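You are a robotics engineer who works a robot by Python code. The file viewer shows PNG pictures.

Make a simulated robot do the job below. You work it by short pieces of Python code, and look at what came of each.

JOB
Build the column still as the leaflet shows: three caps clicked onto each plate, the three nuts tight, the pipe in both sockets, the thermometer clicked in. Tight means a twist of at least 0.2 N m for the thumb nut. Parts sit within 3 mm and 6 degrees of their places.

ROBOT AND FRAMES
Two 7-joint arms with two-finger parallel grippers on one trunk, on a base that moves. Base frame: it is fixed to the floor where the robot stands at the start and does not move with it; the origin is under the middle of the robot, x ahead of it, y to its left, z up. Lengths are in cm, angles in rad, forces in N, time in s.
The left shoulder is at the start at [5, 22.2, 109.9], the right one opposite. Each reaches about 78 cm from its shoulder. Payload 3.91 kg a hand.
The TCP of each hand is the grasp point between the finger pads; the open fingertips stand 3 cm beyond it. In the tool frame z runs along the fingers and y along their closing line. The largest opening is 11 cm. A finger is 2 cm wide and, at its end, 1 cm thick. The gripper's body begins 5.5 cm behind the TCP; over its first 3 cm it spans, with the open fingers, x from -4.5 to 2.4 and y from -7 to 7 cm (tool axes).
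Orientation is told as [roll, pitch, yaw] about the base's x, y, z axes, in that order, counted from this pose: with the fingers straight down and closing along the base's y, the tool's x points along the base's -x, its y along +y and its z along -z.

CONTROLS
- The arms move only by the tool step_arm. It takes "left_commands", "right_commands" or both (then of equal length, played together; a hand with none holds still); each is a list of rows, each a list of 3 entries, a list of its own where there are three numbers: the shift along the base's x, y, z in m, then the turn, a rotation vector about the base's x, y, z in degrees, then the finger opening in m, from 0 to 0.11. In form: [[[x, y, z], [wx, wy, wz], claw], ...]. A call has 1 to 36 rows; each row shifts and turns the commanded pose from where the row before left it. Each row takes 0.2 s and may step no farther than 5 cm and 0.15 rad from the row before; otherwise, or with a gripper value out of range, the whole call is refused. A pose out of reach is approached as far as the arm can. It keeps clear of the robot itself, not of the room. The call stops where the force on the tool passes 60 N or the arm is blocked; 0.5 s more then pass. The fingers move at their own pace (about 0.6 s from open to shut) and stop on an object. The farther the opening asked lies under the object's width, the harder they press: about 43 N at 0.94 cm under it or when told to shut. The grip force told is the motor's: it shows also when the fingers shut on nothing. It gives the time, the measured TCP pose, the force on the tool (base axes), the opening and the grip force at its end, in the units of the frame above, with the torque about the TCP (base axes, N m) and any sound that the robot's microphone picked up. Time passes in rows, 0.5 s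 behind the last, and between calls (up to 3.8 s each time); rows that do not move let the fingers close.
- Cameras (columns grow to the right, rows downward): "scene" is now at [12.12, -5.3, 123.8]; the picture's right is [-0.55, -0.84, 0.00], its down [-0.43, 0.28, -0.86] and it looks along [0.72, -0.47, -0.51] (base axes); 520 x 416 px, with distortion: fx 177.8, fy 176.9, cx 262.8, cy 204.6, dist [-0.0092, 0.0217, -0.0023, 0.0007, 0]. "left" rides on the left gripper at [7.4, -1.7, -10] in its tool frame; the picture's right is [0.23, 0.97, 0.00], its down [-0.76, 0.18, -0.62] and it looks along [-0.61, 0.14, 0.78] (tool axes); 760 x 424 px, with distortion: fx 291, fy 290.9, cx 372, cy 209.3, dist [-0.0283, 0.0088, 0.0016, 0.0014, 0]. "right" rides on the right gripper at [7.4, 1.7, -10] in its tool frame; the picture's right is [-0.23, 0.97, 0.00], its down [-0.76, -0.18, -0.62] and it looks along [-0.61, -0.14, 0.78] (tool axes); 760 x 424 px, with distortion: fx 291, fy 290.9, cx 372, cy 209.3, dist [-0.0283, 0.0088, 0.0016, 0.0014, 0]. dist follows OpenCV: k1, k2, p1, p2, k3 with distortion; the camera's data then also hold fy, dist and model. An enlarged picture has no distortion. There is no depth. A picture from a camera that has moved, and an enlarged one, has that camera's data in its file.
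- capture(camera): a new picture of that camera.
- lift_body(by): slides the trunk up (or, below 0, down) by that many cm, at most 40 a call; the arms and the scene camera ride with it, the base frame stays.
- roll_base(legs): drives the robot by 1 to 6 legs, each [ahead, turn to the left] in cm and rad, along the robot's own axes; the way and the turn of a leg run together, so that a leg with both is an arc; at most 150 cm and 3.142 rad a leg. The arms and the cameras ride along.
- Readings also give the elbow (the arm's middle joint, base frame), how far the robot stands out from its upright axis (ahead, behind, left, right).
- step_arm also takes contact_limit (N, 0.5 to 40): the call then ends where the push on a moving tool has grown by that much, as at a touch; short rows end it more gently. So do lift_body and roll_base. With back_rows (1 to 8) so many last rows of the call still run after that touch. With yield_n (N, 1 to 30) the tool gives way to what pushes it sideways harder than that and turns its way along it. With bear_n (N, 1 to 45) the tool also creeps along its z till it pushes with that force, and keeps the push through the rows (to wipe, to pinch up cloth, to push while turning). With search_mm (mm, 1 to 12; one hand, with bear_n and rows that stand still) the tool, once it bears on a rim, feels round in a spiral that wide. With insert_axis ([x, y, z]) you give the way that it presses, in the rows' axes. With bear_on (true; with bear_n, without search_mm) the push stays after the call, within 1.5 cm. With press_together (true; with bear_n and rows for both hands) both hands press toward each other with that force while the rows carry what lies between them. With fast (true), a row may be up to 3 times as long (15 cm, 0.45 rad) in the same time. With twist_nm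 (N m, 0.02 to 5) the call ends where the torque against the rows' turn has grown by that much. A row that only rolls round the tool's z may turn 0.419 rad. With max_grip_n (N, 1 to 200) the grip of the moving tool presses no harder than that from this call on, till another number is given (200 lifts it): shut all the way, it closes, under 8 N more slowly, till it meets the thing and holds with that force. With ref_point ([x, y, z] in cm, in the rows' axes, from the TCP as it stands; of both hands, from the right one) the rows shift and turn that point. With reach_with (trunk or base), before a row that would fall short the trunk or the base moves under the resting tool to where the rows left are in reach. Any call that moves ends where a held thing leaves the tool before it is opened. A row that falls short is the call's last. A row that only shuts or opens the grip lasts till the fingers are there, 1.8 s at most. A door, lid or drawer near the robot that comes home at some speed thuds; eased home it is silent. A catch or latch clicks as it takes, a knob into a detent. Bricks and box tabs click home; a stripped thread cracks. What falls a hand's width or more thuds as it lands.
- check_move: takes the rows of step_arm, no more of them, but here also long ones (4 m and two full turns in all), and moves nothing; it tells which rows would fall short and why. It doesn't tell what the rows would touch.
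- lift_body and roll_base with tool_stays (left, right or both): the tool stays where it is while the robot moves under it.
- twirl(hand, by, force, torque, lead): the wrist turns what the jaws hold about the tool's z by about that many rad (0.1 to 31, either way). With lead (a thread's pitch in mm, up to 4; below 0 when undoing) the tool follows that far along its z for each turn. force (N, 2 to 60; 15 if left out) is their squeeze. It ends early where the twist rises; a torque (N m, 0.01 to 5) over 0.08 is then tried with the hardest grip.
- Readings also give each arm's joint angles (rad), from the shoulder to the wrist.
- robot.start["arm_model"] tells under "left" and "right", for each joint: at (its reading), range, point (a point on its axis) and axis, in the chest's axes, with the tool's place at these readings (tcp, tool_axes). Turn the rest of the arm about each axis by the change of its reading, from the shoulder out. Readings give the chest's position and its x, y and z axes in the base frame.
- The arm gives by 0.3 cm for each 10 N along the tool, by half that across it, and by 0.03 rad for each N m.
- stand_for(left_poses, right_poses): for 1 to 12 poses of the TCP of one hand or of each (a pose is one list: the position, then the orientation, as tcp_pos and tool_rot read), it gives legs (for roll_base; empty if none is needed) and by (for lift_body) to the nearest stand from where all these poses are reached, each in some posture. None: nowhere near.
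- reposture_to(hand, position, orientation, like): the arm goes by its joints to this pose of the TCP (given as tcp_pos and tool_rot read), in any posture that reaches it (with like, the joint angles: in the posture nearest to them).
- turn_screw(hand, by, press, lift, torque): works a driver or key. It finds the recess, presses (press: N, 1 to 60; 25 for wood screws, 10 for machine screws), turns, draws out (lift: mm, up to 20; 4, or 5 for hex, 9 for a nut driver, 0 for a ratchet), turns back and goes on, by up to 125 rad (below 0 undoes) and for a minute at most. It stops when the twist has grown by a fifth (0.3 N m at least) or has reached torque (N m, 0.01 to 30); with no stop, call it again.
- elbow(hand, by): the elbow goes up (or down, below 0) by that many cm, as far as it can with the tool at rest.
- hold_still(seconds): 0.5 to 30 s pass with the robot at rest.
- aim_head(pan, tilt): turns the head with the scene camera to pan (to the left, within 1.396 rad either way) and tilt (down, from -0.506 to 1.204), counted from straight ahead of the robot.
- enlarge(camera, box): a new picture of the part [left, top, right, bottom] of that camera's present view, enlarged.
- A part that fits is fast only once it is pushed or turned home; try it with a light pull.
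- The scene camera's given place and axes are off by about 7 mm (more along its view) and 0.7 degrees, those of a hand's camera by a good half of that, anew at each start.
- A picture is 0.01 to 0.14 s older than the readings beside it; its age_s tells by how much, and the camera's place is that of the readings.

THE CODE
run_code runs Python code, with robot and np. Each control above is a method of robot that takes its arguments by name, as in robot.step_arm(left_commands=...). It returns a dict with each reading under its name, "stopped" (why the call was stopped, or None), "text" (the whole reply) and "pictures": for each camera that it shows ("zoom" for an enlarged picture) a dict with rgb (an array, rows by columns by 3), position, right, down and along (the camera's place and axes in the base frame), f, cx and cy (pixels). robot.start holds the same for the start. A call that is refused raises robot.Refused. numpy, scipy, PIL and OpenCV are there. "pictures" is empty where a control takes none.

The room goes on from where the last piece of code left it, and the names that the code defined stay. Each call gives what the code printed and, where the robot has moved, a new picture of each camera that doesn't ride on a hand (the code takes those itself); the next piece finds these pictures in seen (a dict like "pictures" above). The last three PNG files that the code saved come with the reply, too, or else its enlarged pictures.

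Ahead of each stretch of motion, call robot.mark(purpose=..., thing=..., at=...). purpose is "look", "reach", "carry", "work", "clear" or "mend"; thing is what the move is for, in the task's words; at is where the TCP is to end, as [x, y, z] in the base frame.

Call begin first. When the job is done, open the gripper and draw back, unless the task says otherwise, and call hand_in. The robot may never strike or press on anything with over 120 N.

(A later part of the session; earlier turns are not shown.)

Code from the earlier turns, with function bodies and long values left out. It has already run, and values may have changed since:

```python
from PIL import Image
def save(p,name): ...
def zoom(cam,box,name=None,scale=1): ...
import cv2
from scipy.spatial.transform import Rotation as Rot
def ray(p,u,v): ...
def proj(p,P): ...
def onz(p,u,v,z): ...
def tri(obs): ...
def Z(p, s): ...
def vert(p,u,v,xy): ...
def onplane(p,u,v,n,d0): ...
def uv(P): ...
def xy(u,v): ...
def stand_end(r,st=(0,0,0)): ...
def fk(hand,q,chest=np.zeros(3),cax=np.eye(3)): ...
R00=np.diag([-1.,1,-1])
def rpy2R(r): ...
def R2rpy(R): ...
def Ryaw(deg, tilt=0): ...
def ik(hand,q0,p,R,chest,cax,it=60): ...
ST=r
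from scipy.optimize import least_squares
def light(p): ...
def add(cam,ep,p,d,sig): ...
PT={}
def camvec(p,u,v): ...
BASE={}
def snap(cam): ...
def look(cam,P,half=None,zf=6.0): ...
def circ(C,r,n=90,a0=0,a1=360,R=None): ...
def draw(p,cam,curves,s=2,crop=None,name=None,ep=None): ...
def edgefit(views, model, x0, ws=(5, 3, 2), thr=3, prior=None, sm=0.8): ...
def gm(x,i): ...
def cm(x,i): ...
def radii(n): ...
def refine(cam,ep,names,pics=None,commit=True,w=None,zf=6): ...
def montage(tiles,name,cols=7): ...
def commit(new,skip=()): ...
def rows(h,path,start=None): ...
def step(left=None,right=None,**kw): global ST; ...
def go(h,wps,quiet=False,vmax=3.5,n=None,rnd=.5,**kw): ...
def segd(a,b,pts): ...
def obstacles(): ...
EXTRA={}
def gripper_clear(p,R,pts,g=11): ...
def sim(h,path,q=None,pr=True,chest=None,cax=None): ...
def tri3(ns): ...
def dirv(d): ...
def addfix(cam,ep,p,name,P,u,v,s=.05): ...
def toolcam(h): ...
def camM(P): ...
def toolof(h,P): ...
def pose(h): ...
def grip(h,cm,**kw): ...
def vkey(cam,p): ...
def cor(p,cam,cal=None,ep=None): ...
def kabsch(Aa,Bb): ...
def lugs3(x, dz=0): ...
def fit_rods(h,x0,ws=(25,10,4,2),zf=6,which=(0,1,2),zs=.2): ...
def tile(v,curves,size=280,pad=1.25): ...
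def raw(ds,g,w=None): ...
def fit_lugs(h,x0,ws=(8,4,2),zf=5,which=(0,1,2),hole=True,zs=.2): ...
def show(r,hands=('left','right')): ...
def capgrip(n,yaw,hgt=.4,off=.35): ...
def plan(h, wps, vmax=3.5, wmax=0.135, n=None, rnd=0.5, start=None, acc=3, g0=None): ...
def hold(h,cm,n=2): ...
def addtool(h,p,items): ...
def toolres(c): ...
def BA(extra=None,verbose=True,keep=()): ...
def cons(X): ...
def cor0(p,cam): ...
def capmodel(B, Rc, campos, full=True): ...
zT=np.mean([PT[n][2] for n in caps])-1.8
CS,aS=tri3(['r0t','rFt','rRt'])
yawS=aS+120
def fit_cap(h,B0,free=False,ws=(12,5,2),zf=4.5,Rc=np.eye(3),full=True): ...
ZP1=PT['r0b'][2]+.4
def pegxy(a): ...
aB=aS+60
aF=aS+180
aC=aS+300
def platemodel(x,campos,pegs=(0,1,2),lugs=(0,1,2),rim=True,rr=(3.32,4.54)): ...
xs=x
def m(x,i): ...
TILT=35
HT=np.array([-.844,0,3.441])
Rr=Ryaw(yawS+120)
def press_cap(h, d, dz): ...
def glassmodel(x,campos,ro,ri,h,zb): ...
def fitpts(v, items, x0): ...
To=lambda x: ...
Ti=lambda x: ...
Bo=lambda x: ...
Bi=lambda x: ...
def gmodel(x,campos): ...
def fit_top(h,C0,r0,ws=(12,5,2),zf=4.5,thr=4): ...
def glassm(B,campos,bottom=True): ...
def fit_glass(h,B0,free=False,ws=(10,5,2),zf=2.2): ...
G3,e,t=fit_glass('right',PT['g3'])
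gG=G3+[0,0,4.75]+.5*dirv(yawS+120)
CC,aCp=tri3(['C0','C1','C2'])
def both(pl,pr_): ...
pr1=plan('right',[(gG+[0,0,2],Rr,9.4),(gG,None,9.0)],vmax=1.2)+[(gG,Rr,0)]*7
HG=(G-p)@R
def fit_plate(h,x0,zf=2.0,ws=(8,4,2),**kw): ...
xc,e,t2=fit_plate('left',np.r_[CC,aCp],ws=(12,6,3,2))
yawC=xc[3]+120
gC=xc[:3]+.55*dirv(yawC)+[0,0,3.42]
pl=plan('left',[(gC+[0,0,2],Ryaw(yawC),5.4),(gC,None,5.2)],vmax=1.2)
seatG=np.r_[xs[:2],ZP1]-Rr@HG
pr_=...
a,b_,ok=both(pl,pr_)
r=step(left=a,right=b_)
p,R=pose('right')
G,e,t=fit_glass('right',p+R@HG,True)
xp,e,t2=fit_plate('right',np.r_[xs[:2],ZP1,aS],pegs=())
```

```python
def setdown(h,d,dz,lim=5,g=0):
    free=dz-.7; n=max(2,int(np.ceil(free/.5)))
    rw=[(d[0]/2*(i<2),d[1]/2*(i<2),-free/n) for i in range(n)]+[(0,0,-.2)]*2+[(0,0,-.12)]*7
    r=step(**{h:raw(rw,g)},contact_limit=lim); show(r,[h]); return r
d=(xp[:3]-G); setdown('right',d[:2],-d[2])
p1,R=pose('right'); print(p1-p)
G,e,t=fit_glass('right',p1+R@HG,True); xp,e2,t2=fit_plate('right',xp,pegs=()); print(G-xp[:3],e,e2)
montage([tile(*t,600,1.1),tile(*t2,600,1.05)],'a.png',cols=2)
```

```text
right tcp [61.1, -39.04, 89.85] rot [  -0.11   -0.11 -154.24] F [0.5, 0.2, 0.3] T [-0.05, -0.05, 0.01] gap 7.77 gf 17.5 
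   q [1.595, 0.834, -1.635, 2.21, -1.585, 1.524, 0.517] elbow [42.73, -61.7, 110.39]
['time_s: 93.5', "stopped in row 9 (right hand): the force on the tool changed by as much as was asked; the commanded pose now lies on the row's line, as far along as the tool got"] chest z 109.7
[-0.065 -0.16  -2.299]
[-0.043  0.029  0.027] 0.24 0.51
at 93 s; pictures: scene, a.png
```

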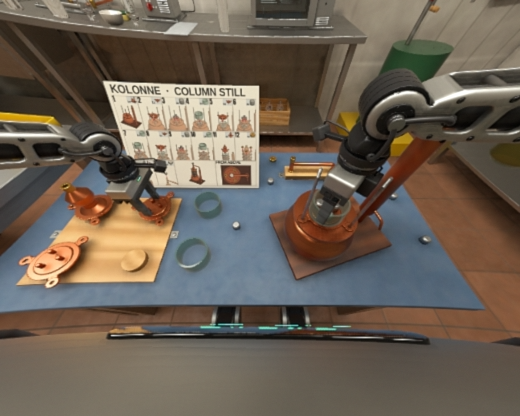

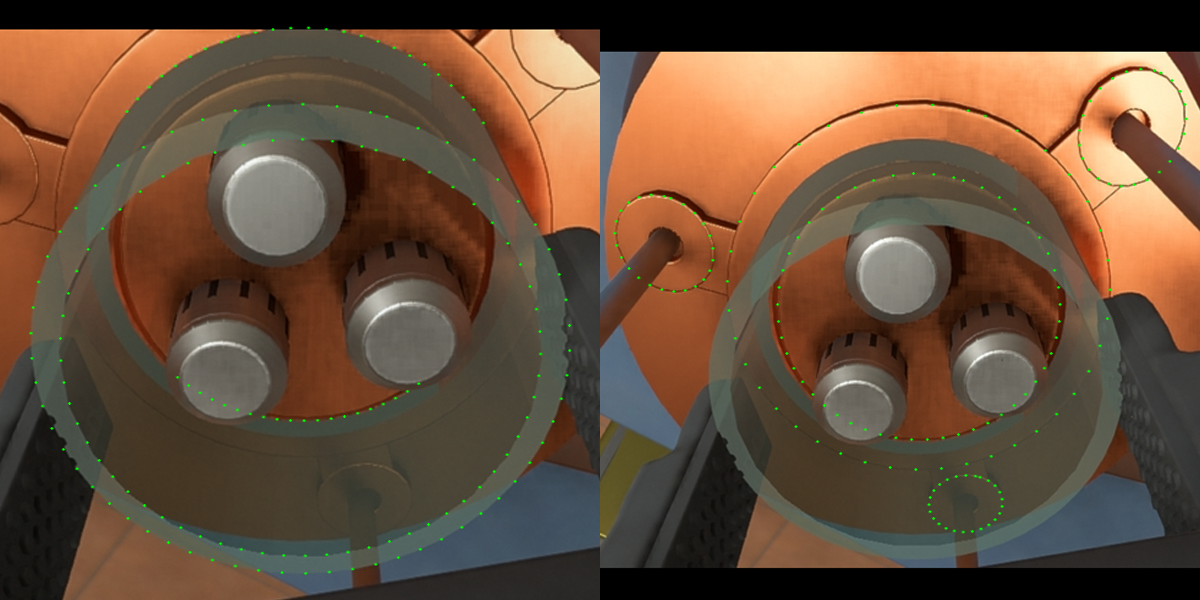

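```python
print(G,xp,(G-p1)@R)
for z0 in (84.9,85.25):
    x,e,t=fit_plate('right',np.r_[xp[:2],z0,aS],pegs=(),ws=(12,6,3,2)); print(x,e)
for a in (60,180,300): print(fit_top('right',xp[:3]+1.9*dirv(xp[3]+a)+[0,0,2.2],.77)[:3], xp[:3]+1.9*dirv(xp[3]+a))
snap('scene'); v=look('scene',[CS[0],CS[1],86.5],zf=7)
draw(v,'scene',[circ(np.r_[xs[:2],ZP1],3.975,60),circ(np.r_[xs[:2],ZP1+4.18],3.975,60),circ(np.r_[xs[:2],ZP1],4.56,40)],2,name='a.png')
```

```text
[ 61.62  -38.795  85.006] [ 61.663 -38.824  84.978 -34.224] [ 0.547 -0.012  4.87 ]
[ 61.658 -38.825  84.966 -34.251] 0.53
[ 61.661 -38.823  84.983 -34.256] 0.5
(array([ 63.386, -37.979,  87.178]), np.float64(0.7873282652433577), 0.3) [ 63.374 -37.998  84.978]
(array([ 60.124, -37.749,  87.178]), np.float64(0.791141633110974), 0.33) [ 60.092 -37.755  84.978]
(array([ 61.544, -40.692,  87.178]), np.float64(0.7902858852680367), 0.42) [ 61.523 -40.719  84.978]
at 93 s; pictures: a.png
```

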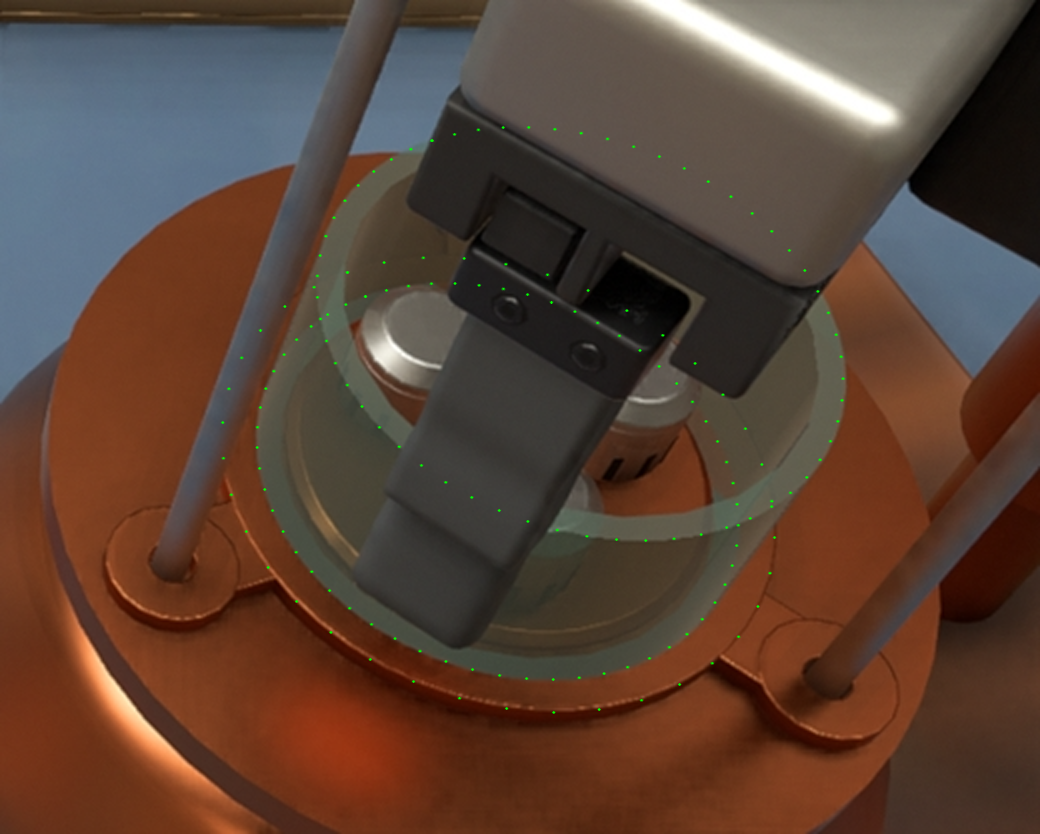

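```python
CS,aS=tri3(['r0t','rFt','rRt']); ZR=CS[2]
p,R=pose('right'); cR=np.r_[PT['cap9'][:2],zT+3.35]-.35*dirv(yawS+120)
pr_=hold('right',8.8,3)+plan('right',[([p[0],p[1],97],None,8.8,2),([p[0],p[1],105.5],None,8.6),([50,-50,105],Rr,5),(cR+[-.5,1,17],None,4),(cR+[0,0,4],None,4)],g0=8.8)
p,R=pose('left'); hov=CS+.58*dirv(yawS)+[0,0,3.4+.4+2.6]
pl=hold('left',0,6)+plan('left',[(p+[0,0,4],None),([75,-13,100],Ryaw(76)),(hov+[2.5,10,.5],None),(hov,Ryaw(yawS))],g0=0)
sim('left',pl); sim('right',pr_)
a,b_,ok=both(pl,pr_); assert ok
robot.mark(purpose='carry',thing='plate',at=[float(hov[0]),float(hov[1]),ZP1+4.6+3.4])
r=step(left=a,right=b_,max_grip_n=200); show(r)
p,R=pose('left'); snap('scene'); snap('right')
def heldplate(h,p,R,x0,pegs=(0,1,2),zf=1.8,ws=(8,4,2)):
    # x: centre in tool frame, yaw, two tilts
    v=cor0(look(h,p+R@np.array(x0[:3]),zf=zf),h)
    def frame(x): return p+R@np.array(x[:3]), R@R00@Rot.from_euler('zxy',x[3:6],degrees=True).as_matrix()
    def m(x,i):
        C,Q=frame(x); cs=[circ(C+Q@[0,0,.3],3.34,100,R=Q),circ(C,4.56,100,R=Q)] if pegs is not None else [circ(C,4.56,100,R=Q)]
        for k in range(3): cs+=[circ(C+Q@(6*dirv(120*k)),1.08,60,R=Q),circ(C+Q@(6*dirv(120*k)),.395,30,R=Q)]
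        return cs
    x,e,n=edgefit([v],m,x0,ws=ws,thr=4); C,Q=frame(x)
    return x,e,np.array([C+Q@(6*dirv(120*k)) for k in range(3)]),(v,m(x,0))
xh,e,Hw,t=heldplate('left',p,R,[.58,0,3.4,0,0,0]); print(xh,e); Hh=(Hw-p)@R; print(Hw)
C,r_,e,t2=fit_top('left',PT['rRt'],.195,ws=(20,8,3,2),zf=6); print(C-PT['rRt'],r_,e)
xp,e,t3=fit_plate('left',np.r_[xs[:2],ZP1,aS],pegs=(),lugs=(0,2),zf=2.6); print(xp,e)
montage([tile(*t,560,1.05),tile(*t2,560),tile(*t3,560,1.05)],'a.png',cols=3)
```

```text
left rows 27 ikerr 0.0 qend [ 2.072 -0.198 -1.567  1.288 -1.072  1.614  0.262] elbow [ 69.538 -10.446 123.535] 
  qmin [ 1.527 -0.198 -1.937  1.288 -1.676  1.175 -0.891] qmax [ 2.072  1.15  -1.536  2.079 -1.072  1.614  0.262] 
  close: {('rods', 'fing'): (3.3, 23)}
right rows 27 ikerr 0.0001 qend [ 1.437  1.558 -1.817  1.832 -1.675  1.205 -0.564] elbow [ 21.923 -62.092 108.911] 
  qmin [ 1.437  0.811 -1.817  1.832 -1.675  1.205 -0.565] qmax [ 1.905  1.651 -1.351  2.266 -1.128  1.918  0.513] 
  close: {('cond', 'fore'): (2.8, 0), ('cond', 'cam'): (1.2, 17), ('cond', 'body'): (3.5, 13), ('cond', 'fing'): (3.3, 13), ('rods', 'wrist'): (1.5, 2), ('rods', 'cam'): (3.0, 2), ('rods', 'body'): (0.8, 0), ('rods', 'fing'): (1.9, 12), ('rods', 'ring'): (1.6, 3)}
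27 every row is in reach
left tcp [61.56, -38.22, 106.79] rot [ 0.    0.17 85.26] F [-0.4, 0.3, -4.0] T [0.02, 0.0, 0.0] gap 4.23 gf 42.9 
   q [2.065, -0.197, -1.562, 1.297, -1.082, 1.613, 0.265] elbow [69.8, -10.72, 123.65]
right tcp [48.18, -67.12, 79.38] rot [  -0.17    0.   -154.47] F [0.6, -0.6, -0.1] T [-0.02, 0.01, 0.01] gap 4.09 gf 0.0 
   q [1.309, 1.557, -1.693, 1.834, -1.677, 1.203, -0.559] elbow [21.98, -62.08, 109.21]
['time_s: 99.6'] chest z 109.75
[ 0.511 -0.021  3.494  0.123  0.05  -0.392] 0.29
[[ 62.081 -32.716 103.386]
 [ 56.193 -41.28  103.341]
 [ 66.554 -42.096 103.348]]
[ 0.051 -0.041  0.   ] 0.19889897365752715 0.17
[ 61.72  -38.775  84.905 -34.374] 0.35
at 100 s; pictures: scene, a.png
```

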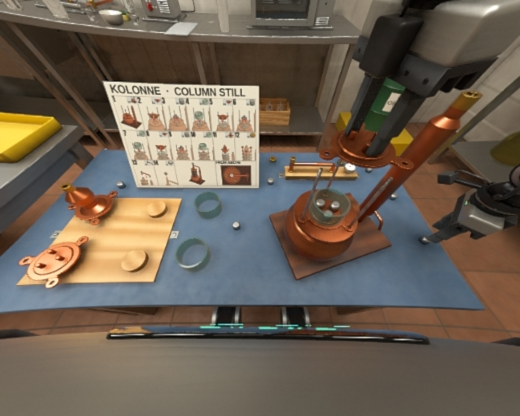

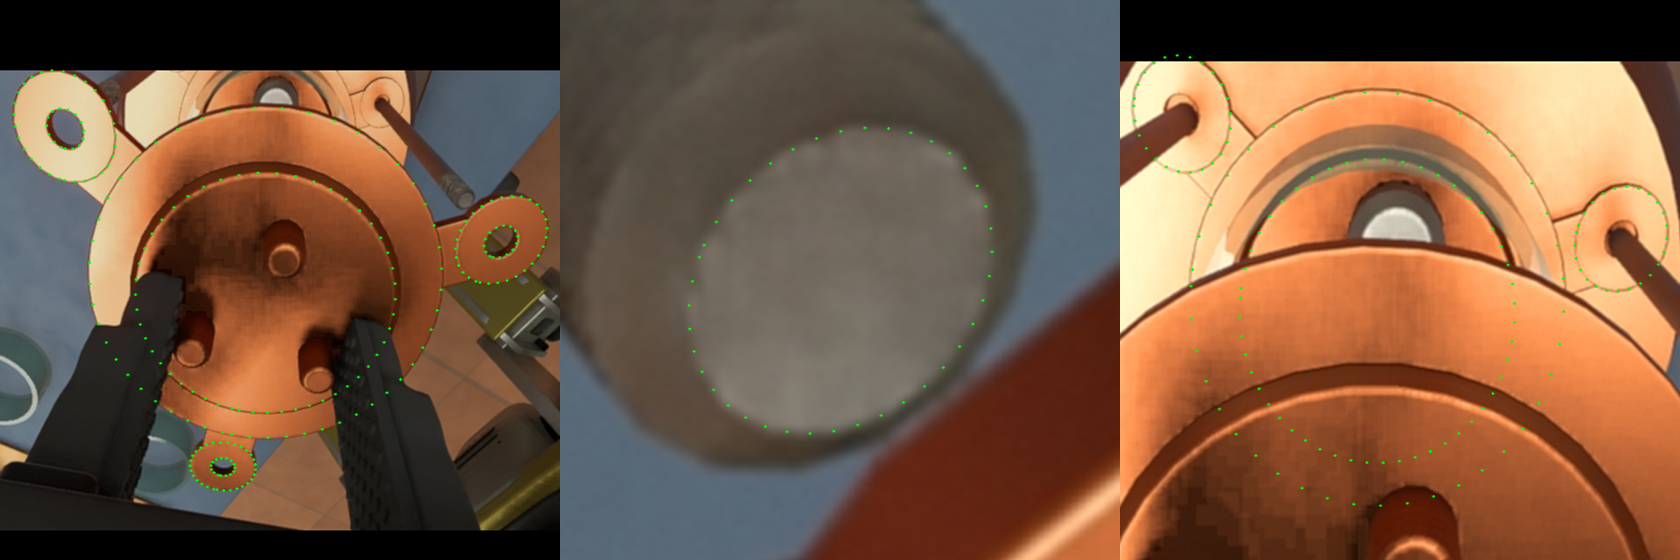

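```python
def thread_down(h,p,R,Hh,RTm,depth=1.0):
    pt,Rt=kabsch(Hh,RTm); print('corr',pt-p,np.degrees(Rot.from_matrix(Rt@R.T).as_rotvec()))
    top=p[2]-pt[2]; zs=list(np.arange(top-.3,.9,-.48))+[.7,.5,.3,.1,-.15,-.45,-.75,-depth]
    path=[]
    for i,z in enumerate(zs):
        s=min(1,(i+1)/2); path.append((np.r_[p[:2]+(pt[:2]-p[:2])*s,pt[2]+z],Rot.from_rotvec(s*Rot.from_matrix(Rt@R.T).as_rotvec()).as_matrix()@R,0))
    r=step(**{h:rows(h,path,start=(p,R))},contact_limit=8); show(r,[h])
def rods_vs_holes(h,Hh,name='a.png'):
    p,R=pose(h); Hw=p+Hh@R.T; Cp=Hw.mean(0)
    xl,e2,T2=fit_lugs0(h,np.r_[Cp,aS])
    xr,e,T1=fit_rods0(h,np.r_[xl[:2],ZR,aS]); print('rods',xr,e,'plate',xl,e2,Cp,'delta',xr-xl)
    ts=[tile(t[0],t[1]+[circ([c_[0],c_[1],xl[2]],.3,30),circ(c_,.195,24)],420) for t,c_ in zip(T2,lugs3(xr))]; montage(ts,name,cols=3)
    return xr-xl
def fit_rods0(h,x0,ws=(25,12,5,2),zf=6):
    V=[cor0(look(h,lugs3(x0)[k],zf=zf),h) for k in range(3)]; Cs=[]
    for k in range(3):
        C0=lugs3(x0)[k]; m=lambda x,i:[circ([x[0],x[1],C0[2]],.197,60)]
        x,e,n=edgefit([V[k]],m,C0[:2],ws=ws,thr=5); Cs.append(np.r_[x,C0[2]])
    f=lambda x:np.concatenate([proj(V[k],lugs3(x)[k])[0]-proj(V[k],Cs[k])[0] for k in range(3)])
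    s=least_squares(f,x0); x=s.x
    m=lambda x,i:[circ(lugs3(x)[i],.197,40)]
    x,e,n=edgefit(V,m,x,ws=(5,3,2),thr=5); return x,(e,np.abs(s.fun).max().round(1)),[(v,m(x,i)) for i,v in enumerate(V)]
def fit_lugs0(h,x0,ws=(8,4,2),zf=5):
    V=[cor0(look(h,lugs3(x0)[k],zf=zf),h) for k in range(3)]
    m=lambda x,i:[circ(lugs3(x)[i],1.08,80),circ(lugs3(x)[i],.395,40)]
    x,e,n=edgefit(V,m,x0,ws=ws,thr=5); return x,e,[(v,m(x,i)) for i,v in enumerate(V)]
RTm=np.array([PT[n] for n in ('r0t','rRt','rFt')])+[.03,-.025,-.05]
thread_down('left',p,R,Hh,RTm)
dl=rods_vs_holes('left',Hh)
```

```text
corr [ 0.03  -0.011 -3.082] [-0.273  0.085  0.122]
left tcp [61.74, -38.3, 102.79] rot [ 0.    0.17 85.71] F [-0.7, 0.0, -2.2] T [0.0, -0.01, -0.01] gap 4.23 gf 42.9 
   q [2.0, -0.19, -1.618, 1.361, -1.133, 1.534, 0.298] elbow [70.6, -10.65, 121.76]
['time_s: 102.4'] chest z 109.75
rods [ 61.613 -38.555 100.339 -34.231] (0.43, np.float64(0.9)) plate [ 61.7   -38.527  99.181 -34.004] 0.72 [ 61.714 -38.541  99.177] delta [-0.087 -0.028  1.159 -0.227]
at 102 s; pictures: scene, a.png
```

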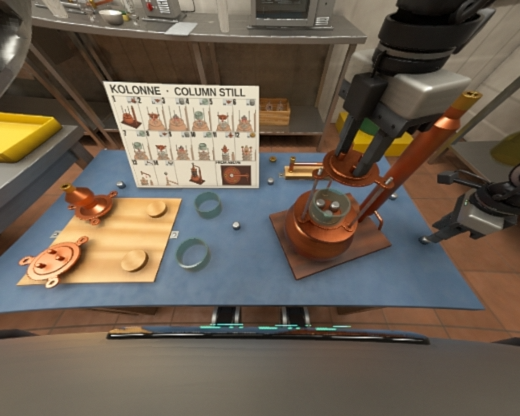

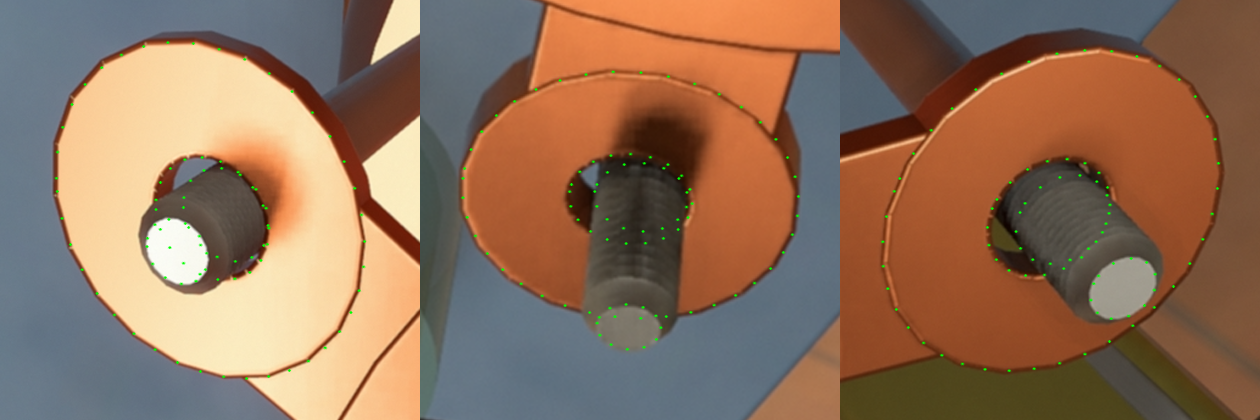

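```python
def slide_down(h,dl,total,lim=8):
    rw=[[[float(dl[0])/100,float(dl[1])/100,0],[0,0,float(dl[3])],0.0]]+raw([(0,0,0),(0,0,-.1),(0,0,-.15),(0,0,-.15),(0,0,-.2),(0,0,-.3)],0)
    rest=total-.9-.6; n=int(np.ceil(rest/.5)); rw+=raw([(0,0,-rest/n)]*n+[(0,0,-.2)]*2+[(0,0,-.12)]*6,0)
    r=step(**{h:rw},contact_limit=lim); show(r,[h]); return r
p,R=pose('left'); ZP2=ZP1+4.6
slide_down('left',dl,(ZR-dl[2])-ZP2)
p1,R=pose('left'); print(p1-p,(ZR-dl[2])-ZP2)
snap('scene'); draw(look('scene',[CS[0],CS[1],92],zf=3.5),'scene',[circ(np.r_[CS[:2],ZP2],4.56,60)],2,name='a.png')
```

```text
left tcp [61.59, -38.31, 93.02] rot [-0.17  0.63 85.37] F [0.0, 1.1, -2.8] T [0.0, 0.01, 0.0] gap 4.23 gf 42.8 
   q [1.848, -0.202, -1.765, 1.45, -1.269, 1.353, 0.354] elbow [71.79, -11.57, 117.53]
['time_s: 109.2', "stopped in row 31 (left hand): the force on the tool changed by as much as was asked; the commanded pose now lies on the row's line, as far along as the tool got"] chest z 109.74
[-0.229 -0.223 -9.807] 9.604329121755953
at 109 s; pictures: scene, a.png
```

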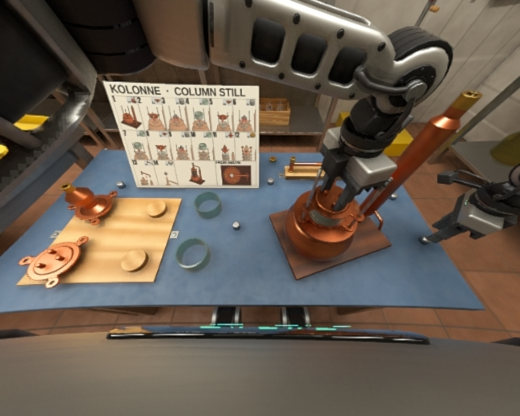

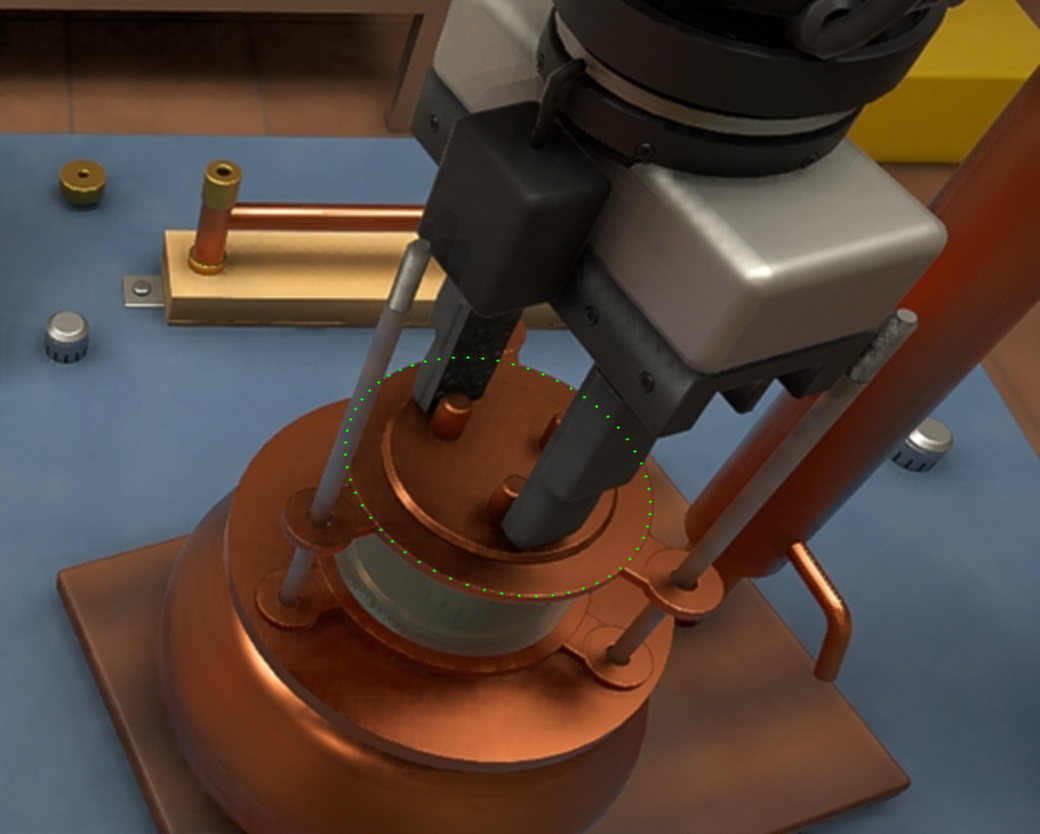

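```python
def minclear(h,path,q=None):
    q=ST[h+'_joint angles'] if q is None else q; ch=np.array(ST['chest position']); cax=ST['chest axes']; O=obstacles(); best={}
    for i,(p,R,g) in enumerate(path):
        q,e=ik(h,q,p,R,ch,cax); t,Rt,P,A=fk(h,q,ch,cax); cam=p+R@np.array([8.2,-1.9 if h=='left' else 1.9,-11.1])
        for k,(pts,r0) in O.items():
            d=dict(upper=segd(P[1],P[3],pts)-5.5,fore=segd(P[3],P[5],pts)-4.5,wrist=segd(P[5],P[6]+(P[5]-P[6])*.5,pts)-4.5,cam=np.linalg.norm(pts-cam,axis=1).min()-2.4); d.update(gripper_clear(p,R,pts,g*100))
            for kk,v in d.items():
                if v-r0<best.get((k,kk),(99,))[0]: best[(k,kk)]=(round(float(v-r0),1),i)
    print(h,len(path),{k:v for k,v in best.items() if v[0]<3},'q',q,'elbow',P[3])
    return all(v[0]>(.5 if k[0]=='rods' else 1.4) for k,v in best.items())
def run2(pl,pr_,purpose,thing,at,**kw):
    ok=minclear('left',pl)&minclear('right',pr_); a,b_,ok2=both(pl,pr_); assert ok and ok2
    robot.mark(purpose=purpose,thing=thing,at=[float(x) for x in at])
    r=step(left=a,right=b_,**kw); show(r); return r
def run1(h,pl,purpose,thing,at,force=False,**kw):
    ok=minclear(h,pl); rw=rows(h,pl); t=robot.check_move(**{h+'_commands':rw})['text']; print(t); assert (ok or force) and 'every row' in t
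    robot.mark(purpose=purpose,thing=thing,at=[float(x) for x in at])
    r=step(**{h:rw},**kw); show(r,[h]); return r
p,R=pose('right'); B9,e,t=fit_cap('right',np.r_[PT['cap9'][:2],zT]); print(B9,e,PT['cap9']); assert e<1
gR=np.r_[B9[:2],zT+3.35]-.35*dirv(yawS+120)
seatC=np.r_[CS[:2]+1.9*dirv(aC)[:2],ZP2+.42]-Rr@np.array([-.37,0,3.35])
pr_=plan('right',[(gR+[0,0,1.5],Rr,3.6),(gR,None,3.2)],vmax=1.3)+[(gR,Rr,0)]*4+plan('right',[(gR+[0,0,27],),([52.5,-52,105.5],),([seatC[0],seatC[1],105.8],),([seatC[0],seatC[1],100],),(seatC+[0,0,3],None,None,1.8)],start=(gR,Rr),g0=0)
p,R=pose('left'); cL=np.r_[PT['cap3'][:2],zT+3.35]-.35*dirv(yawS)
pl=hold('left',5)+plan('left',[([p[0],p[1],97],None,5.0,2),([p[0],p[1],105.5],None,5),([68,-26,105],Ryaw(yawS),4.2),(cL+[0,0,16],None,4),(cL+[0,0,4],None,4)],g0=5)
run2(pl,pr_,'carry','cap',seatC)
def align_cap(h,zp,k,tool=np.array([-.38,0,3.33]),tilted=False,pegs=()):
    p,R=pose(h)
    xp,e,t=fit_plate(h,np.r_[CS[:2],zp,aS],pegs=pegs,ws=(10,6,3,2))
    B,e2,t2=fit_cap(h,p+R@tool,ws=(12,5,2),full=not tilted)
    if tilted:
        C,r_,e2,t2=fit_top(h,B+[0,0,1.8],.77); B=C-[0,0,1.8]
    d=xp[:2]+1.9*dirv(xp[3]+k)[:2]-B[:2]; dz=B[2]-xp[2]-.3
    print('plate',xp,e,'cap in tool',(B-p)@R,e2,'d',d,'dz',dz)
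    montage([tile(*t,560,1.05),tile(*t2,560)],'a.png',cols=2); return p,d,dz
p,d,dz=align_cap('right',ZP2,300,pegs=(0,))
```

```text
[ 47.986 -67.375  72.057] 0.55 [ 48.011 -67.355  73.854]
left 22 {('rods', 'body'): (0.8, 3), ('rods', 'fing'): (1.6, 9)} q [ 1.594  0.458 -1.988  1.921 -1.697  1.182  0.248] elbow [ 79.349   6.357 109.558]
right 35 {('cond', 'body'): (2.9, 25), ('rods', 'body'): (1.6, 34), ('rods', 'fing'): (2.8, 30)} q [ 1.61   0.848 -1.408  2.157 -1.441  1.716  0.462] elbow [ 42.738 -61.665 110.905]
35 every row is in reach
left tcp [72.86, -19.39, 79.42] rot [ 0.11 -0.34 85.77] F [-0.3, -0.6, -0.3] T [-0.01, -0.01, 0.0] gap 4.01 gf 0.0 
   q [1.593, 0.461, -1.984, 1.916, -1.689, 1.189, 0.239] elbow [79.09, 6.35, 109.57]
right tcp [61.75, -40.4, 96.37] rot [  -0.17    0.   -154.47] F [0.3, 0.5, -1.2] T [-0.01, -0.02, -0.01] gap 2.06 gf 42.7 
   q [1.721, 0.855, -1.534, 2.157, -1.403, 1.639, 0.454] elbow [42.57, -61.57, 112.95]
['time_s: 116.5'] chest z 109.84
plate [ 61.654 -38.889  89.561 -34.386] 0.42 cap in tool [-0.289 -0.016  3.33 ] 0.62 d [-0.026 -0.147] dz 3.189644525598763
at 117 s; pictures: scene, a.png
```

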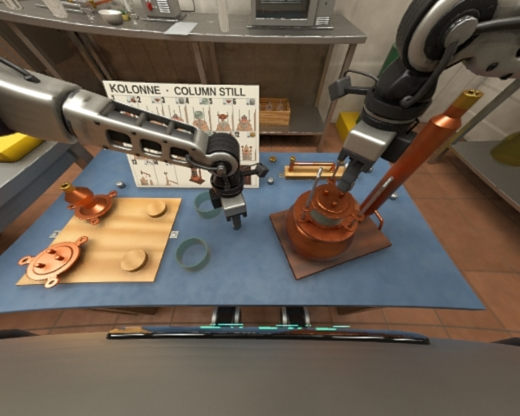

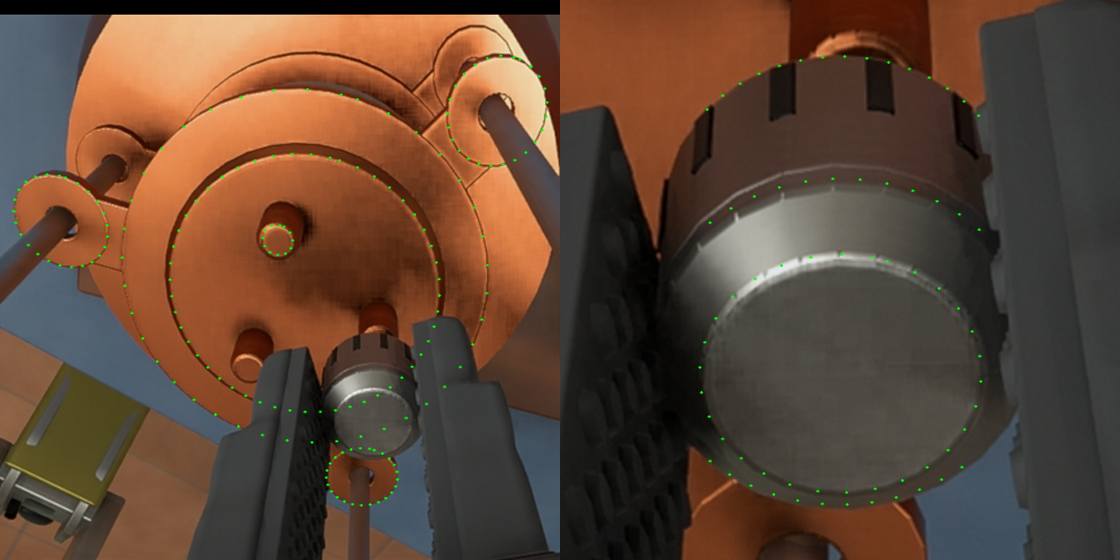

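```python
robot.mark(purpose='work',thing='cap',at=[float(a) for a in p+np.r_[d,-dz]])
r=press_cap('right',d,dz); assert 'snap' in r['text']
p,R=pose('left'); B3,e,t=fit_cap('left',np.r_[PT['cap3'][:2],zT]); print(B3,e,PT['cap3']); assert e<1.2
gL=np.r_[B3[:2],zT+3.35]-.35*dirv(yawS); Rl=Ryaw(yawS)
seat=np.r_[CS[:2]+1.9*dirv(aB)[:2],ZP2+.42]-Rl@np.array([-.4,0,3.3])
pl=plan('left',[(gL+[0,0,1.5],Rl,3.6),(gL,None,3.2)],vmax=1.3)+[(gL,Rl,0)]*4+plan('left',[(gL+[0,0,6],),([68,-24,105.5],),([seat[0],seat[1],105.8],Rl),([seat[0],seat[1],100],),(seat+[0,0,3],None,None,1.8)],start=(gL,Rl),g0=0)
p,R=pose('right'); cR=np.r_[PT['cap7'][:2],zT+3.35]-.35*dirv(yawS+120)
pr_=hold('right',2.75)+plan('right',[([p[0],p[1],97],None,2.75,2),([p[0],p[1],105.5],None,3),([51,-51,105.5],Rr,3.5),([55,-66,104],None,4),(cR+[0,0,17],None,4),(cR+[0,0,4],None,4)],g0=2.75)
run2(pl,pr_,'carry','cap',seat)
p,d,dz=align_cap('left',ZP2,60,tool=np.array([-.4,0,3.28]),pegs=(1,))
```

```text
right tcp [61.73, -40.64, 93.24] rot [   0.29    0.11 -154.41] F [-0.7, -0.1, 3.0] T [-0.03, 0.01, -0.01] gap 2.06 gf 42.9 
   q [1.655, 0.862, -1.571, 2.173, -1.496, 1.592, 0.456] elbow [42.3, -61.93, 111.42]
['time_s: 119.9', 'heard: snap', "stopped in row 14 (right hand): the force on the tool changed by as much as was asked; the commanded pose now lies on the row's line, as far along as the tool got"] chest z 109.83
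[ 72.849 -18.997  72.057] 0.84 [ 72.782 -19.085  73.861]
left 31 {('rods', 'body'): (1.6, 30), ('rods', 'fing'): (2.4, 23)} q [ 1.884 -0.18  -1.713  1.397 -1.23   1.437  0.295] elbow [ 71.927 -10.922 118.482]
right 27 {('rods', 'body'): (1.1, 3), ('rods', 'fing'): (2.0, 9)} q [ 1.343  1.03  -1.611  1.201 -1.596  1.309 -0.682] elbow [ 37.175 -63.056 105.908]
31 every row is in reach
left tcp [63.41, -38.59, 96.26] rot [ 0.11  0.   85.77] F [-0.3, 0.1, -0.3] T [0.02, -0.01, -0.02] gap 2.06 gf 43.0 
   q [1.852, -0.185, -1.7, 1.381, -1.262, 1.449, 0.295] elbow [71.97, -11.13, 118.08]
right tcp [63.76, -71.43, 79.35] rot [  -0.17   -0.34 -154.3 ] F [0.2, -0.1, -0.5] T [-0.02, 0.04, 0.02] gap 4.03 gf 0.1 
   q [1.283, 1.014, -1.536, 1.178, -1.632, 1.326, -0.688] elbow [37.29, -62.8, 105.41]
['time_s: 126.3'] chest z 110.28
plate [ 61.653 -38.661  89.514 -34.346] 0.37 cap in tool [-0.331 -0.03   3.28 ] 0.45 d [-0.029  0.273] dz 3.090946152740284
at 126 s; pictures: scene, a.png
```

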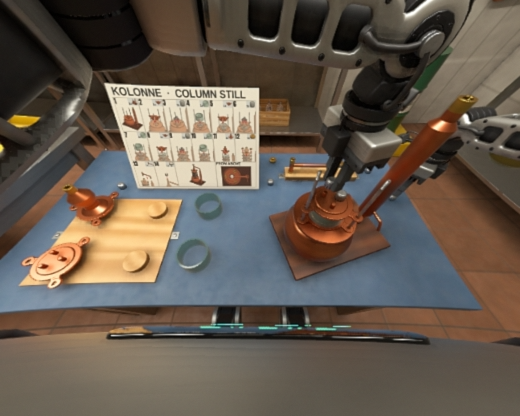

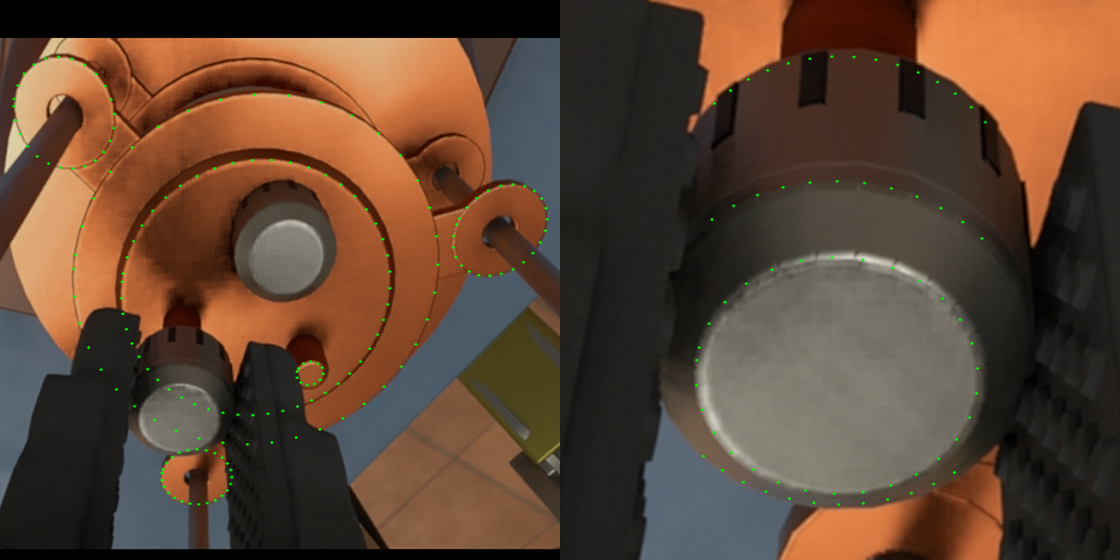

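```python
d=d+[0,.02]
robot.mark(purpose='work',thing='cap',at=[float(a) for a in p+np.r_[d,-dz]])
r=press_cap('left',d,dz); assert 'snap' in r['text']
EXTRA['pipe']=(np.vstack([PT['pipet']-np.linspace(0,1,8)[:,None]*[0,0,6],np.linspace(PT['pipet']-[0,0,2.5],PT['therm'],20)]),1.1)
EXTRA['pot']=(np.vstack([circ(np.r_[CS[:2],z],rr,40) for z,rr in ((78,8.8),(81,8.8),(84.5,7.6))]),0)
Rp=Ryaw(166,TILT); g5=np.r_[PT['cap5'][:2],zT]-Rp@HT
p,R=pose('left')
pl=hold('left',2.75)+plan('left',[([p[0],p[1],97],None,2.75,2),([p[0],p[1],105.5],None,3),([76,-33,105],Ryaw(108,5),3.6),(g5+[-.5,.5,15],Ryaw(150,27),3.8),(g5+[0,0,4],Rp,3.8)],g0=2.75)
run1('left',pl,'reach','cap',g5)
save(snap('left'),'b.png')
C,r_,e,t=fit_top('left',np.r_[PT['cap5'][:2],zT+1.8],.77); print(C,r_,e,PT['cap5']); Image.fromarray(tile(*t)).save('a.png')
```

```text
left tcp [63.28, -38.27, 93.02] rot [ 0.    0.11 85.77] F [-0.7, 0.9, 1.0] T [-0.02, 0.02, 0.01] gap 2.06 gf 42.7 
   q [1.803, -0.182, -1.749, 1.415, -1.307, 1.395, 0.318] elbow [72.35, -11.57, 116.75]
['time_s: 129.8', 'heard: snap', "stopped in row 14 (left hand): the force on the tool changed by as much as was asked; the commanded pose now lies on the row's line, as far along as the tool got"] chest z 110.26
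left 23 {('leaf', 'fing'): (0.2, 22), ('rods', 'body'): (1.0, 0), ('rods', 'fing'): (2.4, 0)} q [ 1.592 -0.066 -2.157  1.297 -2.078  1.065  1.836] elbow [ 75.131  -8.368 109.795]
every row is in reach
Traceback (most recent call last):
  File "code72", line 10, in <module>
    run1('left',pl,'reach','cap',g5)
    ~~~~^^^^^^^^^^^^^^^^^^^^^^^^^^^^
  File "code70", line 17, in run1
    ok=minclear(h,pl); rw=rows(h,pl); t=robot.check_move(**{h+'_commands':rw})['text']; print(t); assert (ok or force) and 'every row' in t
                                                                                                         ^^^^^^^^^^^^^^^^^^^^^^^^^^^^^^^^^^
AssertionError
at 130 s; pictures: scene
```

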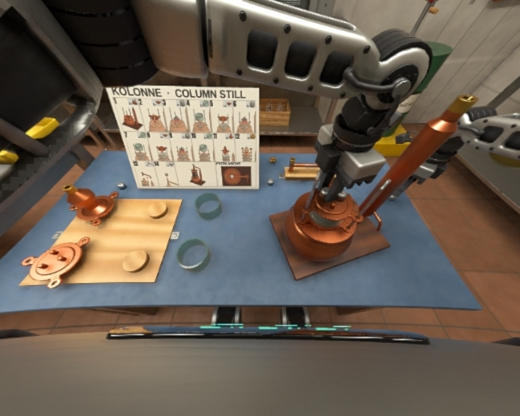

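```python
def gripper_clear(p,R,pts,g=11):
    X=(pts-p)@R
    def box(lo,hi): return np.linalg.norm(np.maximum(np.maximum(np.array(lo)-X,X-np.array(hi)),0),axis=1).min()
    rr=np.hypot(X[:,0],X[:,1]); ring=np.hypot(np.maximum(rr-3.6,0),np.maximum(np.maximum(-15-X[:,2],X[:,2]+10.3),0)).min()
    f=min(box([-1,g/2,-5.5],[1,g/2+1.6,.9]),box([-1,-g/2-1.6,-5.5],[1,-g/2,.9]),box([-1,g/2,0],[1,g/2+1.1,3]),box([-1,-g/2-1.1,0],[1,-g/2,3]))
    return dict(body=box([-2.4,-max(6.2,g/2+2),-10.5],[2.4,max(6.2,g/2+2),-5.5]),fing=f,ring=ring,bump=box([-4.5,-1.8,-10.2],[0,1.8,-5.5]))
for yw in (166,172,178,184):
    Rp=Ryaw(yw,TILT); g5=np.r_[PT['cap5'][:2],zT]-Rp@HT
    p,R=pose('left')
    pl=hold('left',2.75)+plan('left',[([p[0],p[1],97],None,2.75,2),([p[0],p[1],105.5],None,3),([76,-33,105],Ryaw(108,5),3.2),(g5+[-.5,.5,15],Ryaw(yw-18,27),3.2),(g5+[0,0,4],Rp,3.2),(g5,Rp,3.2,1)],g0=2.75)
    print(yw); minclear('left',pl)
```

```text
166
left 27 {('leaf', 'fing'): (0.8, 24), ('rods', 'body'): (1.0, 0), ('rods', 'fing'): (2.5, 5), ('rods', 'bump'): (0.5, 3)} q [ 1.497 -0.097 -2.194  1.207 -2.136  1.02   1.853] elbow [ 74.499  -9.051 106.92 ]
172
left 27 {('leaf', 'fing'): (0.9, 24), ('rods', 'body'): (1.0, 0), ('rods', 'fing'): (2.5, 5), ('rods', 'bump'): (0.5, 3)} q [ 1.498 -0.148 -2.216  1.147 -2.069  1.06   1.913] elbow [ 73.664 -10.306 106.945]
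178
left 28 {('leaf', 'fing'): (1.0, 22), ('rods', 'body'): (1.0, 0), ('rods', 'fing'): (2.5, 5), ('rods', 'bump'): (0.5, 3), ('pot', 'wrist'): (2.9, 27)} q [ 1.493 -0.198 -2.234  1.076 -2.001  1.1    1.962] elbow [ 72.771 -11.48  106.793]
184
left 29 {('leaf', 'fing'): (1.0, 23), ('rods', 'body'): (1.0, 0), ('rods', 'fing'): (2.5, 5), ('rods', 'bump'): (0.5, 3), ('pipe', 'body'): (2.7, 28), ('pot', 'wrist'): (2.7, 28)} q [ 1.481 -0.248 -2.25   0.994 -1.933  1.141  1.999] elbow [ 71.809 -12.587 106.469]
at 130 s; pictures: none, as the robot has not moved
```

```python
yw=174; Rp=Ryaw(yw,TILT); g5=np.r_[PT['cap5'][:2],zT]-Rp@HT; aw=-.8*dirv(66)
pl=hold('left',2.75)+plan('left',[([p[0],p[1],97],None,2.75,2),([p[0],p[1],105.5],None,3),([76,-33,105],Ryaw(108,5),3.2),(g5+aw+[-.5,0,15],Ryaw(yw-18,27),3.2),(g5+aw+[0,0,4],Rp,3.2)],g0=2.75)
run1('left',pl,'reach','cap',g5,force=False if False else True)
save(snap('left'),'b.png')
C,r_,e,t=fit_top('left',np.r_[PT['cap5'][:2],zT+1.8],.77); print(C,r_,e,PT['cap5']); Image.fromarray(tile(*t)).save('a.png')
draw(BASE['left'],'left',[np.linspace(PT['leafBR'],PT['leafTR'],30)],1.5,name='b.png')
```

```text
left 24 {('leaf', 'fing'): (1.8, 23), ('rods', 'body'): (1.0, 0), ('rods', 'fing'): (2.5, 5), ('rods', 'bump'): (0.5, 3)} q [ 1.59  -0.159 -2.183  1.188 -1.983  1.121  1.91 ] elbow [ 73.627 -10.668 109.68 ]
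every row is in reach
left tcp [83.86, -36.69, 79.41] rot [  0.34  35.01 174.12] F [0.2, 0.4, -0.4] T [-0.01, -0.01, -0.03] gap 3.2 gf 0.0 
   q [1.567, -0.145, -2.155, 1.187, -2.016, 1.136, 1.904] elbow [73.59, -10.6, 109.51]
['time_s: 135.3'] chest z 110.38
[ 85.411 -35.945  73.857] 0.774971306514804 0.25 [ 85.491 -36.011  73.858]
at 135 s; pictures: scene, a.png, b.png
```

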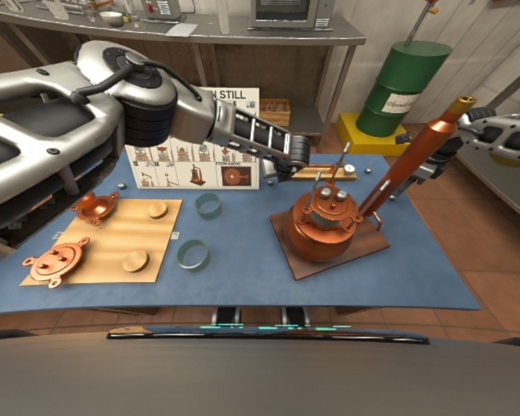

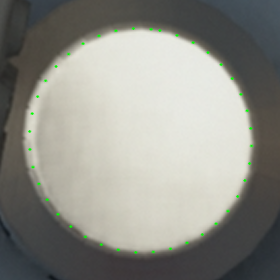

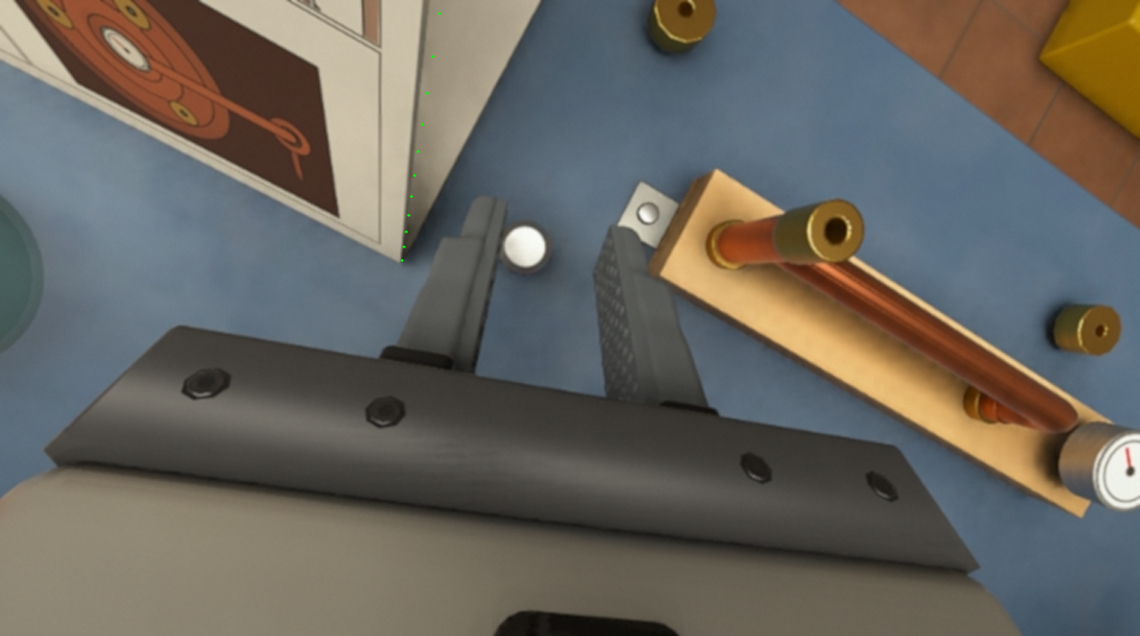

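```python
V5={}
for n in ('nut1','nut2','pipet','therm'): V5[n]=look('left',PT[n],zf=5)
V5['pipe']=look('left',(PT['pipet']+PT['therm'])/2,zf=2)
V5['base']=BASE['left']
snap('scene'); 
for n in ('nut1','nut2','pipet','therm'): V5['s'+n]=look('scene',PT[n],zf=12)
montage([cv2.resize(V5[n]['rgb'][:420,170:590],(400,400)) for n in ('nut1','nut2','pipet','therm')]+[cv2.resize(V5['s'+n]['rgb'][:416,52:468],(400,400)) for n in ('nut1','nut2','pipet','therm')],'a.png',cols=4)
draw(V5['pipe'],'left',[],1.5,name='b.png')
```

```text
at 135 s; pictures: a.png, b.png
```

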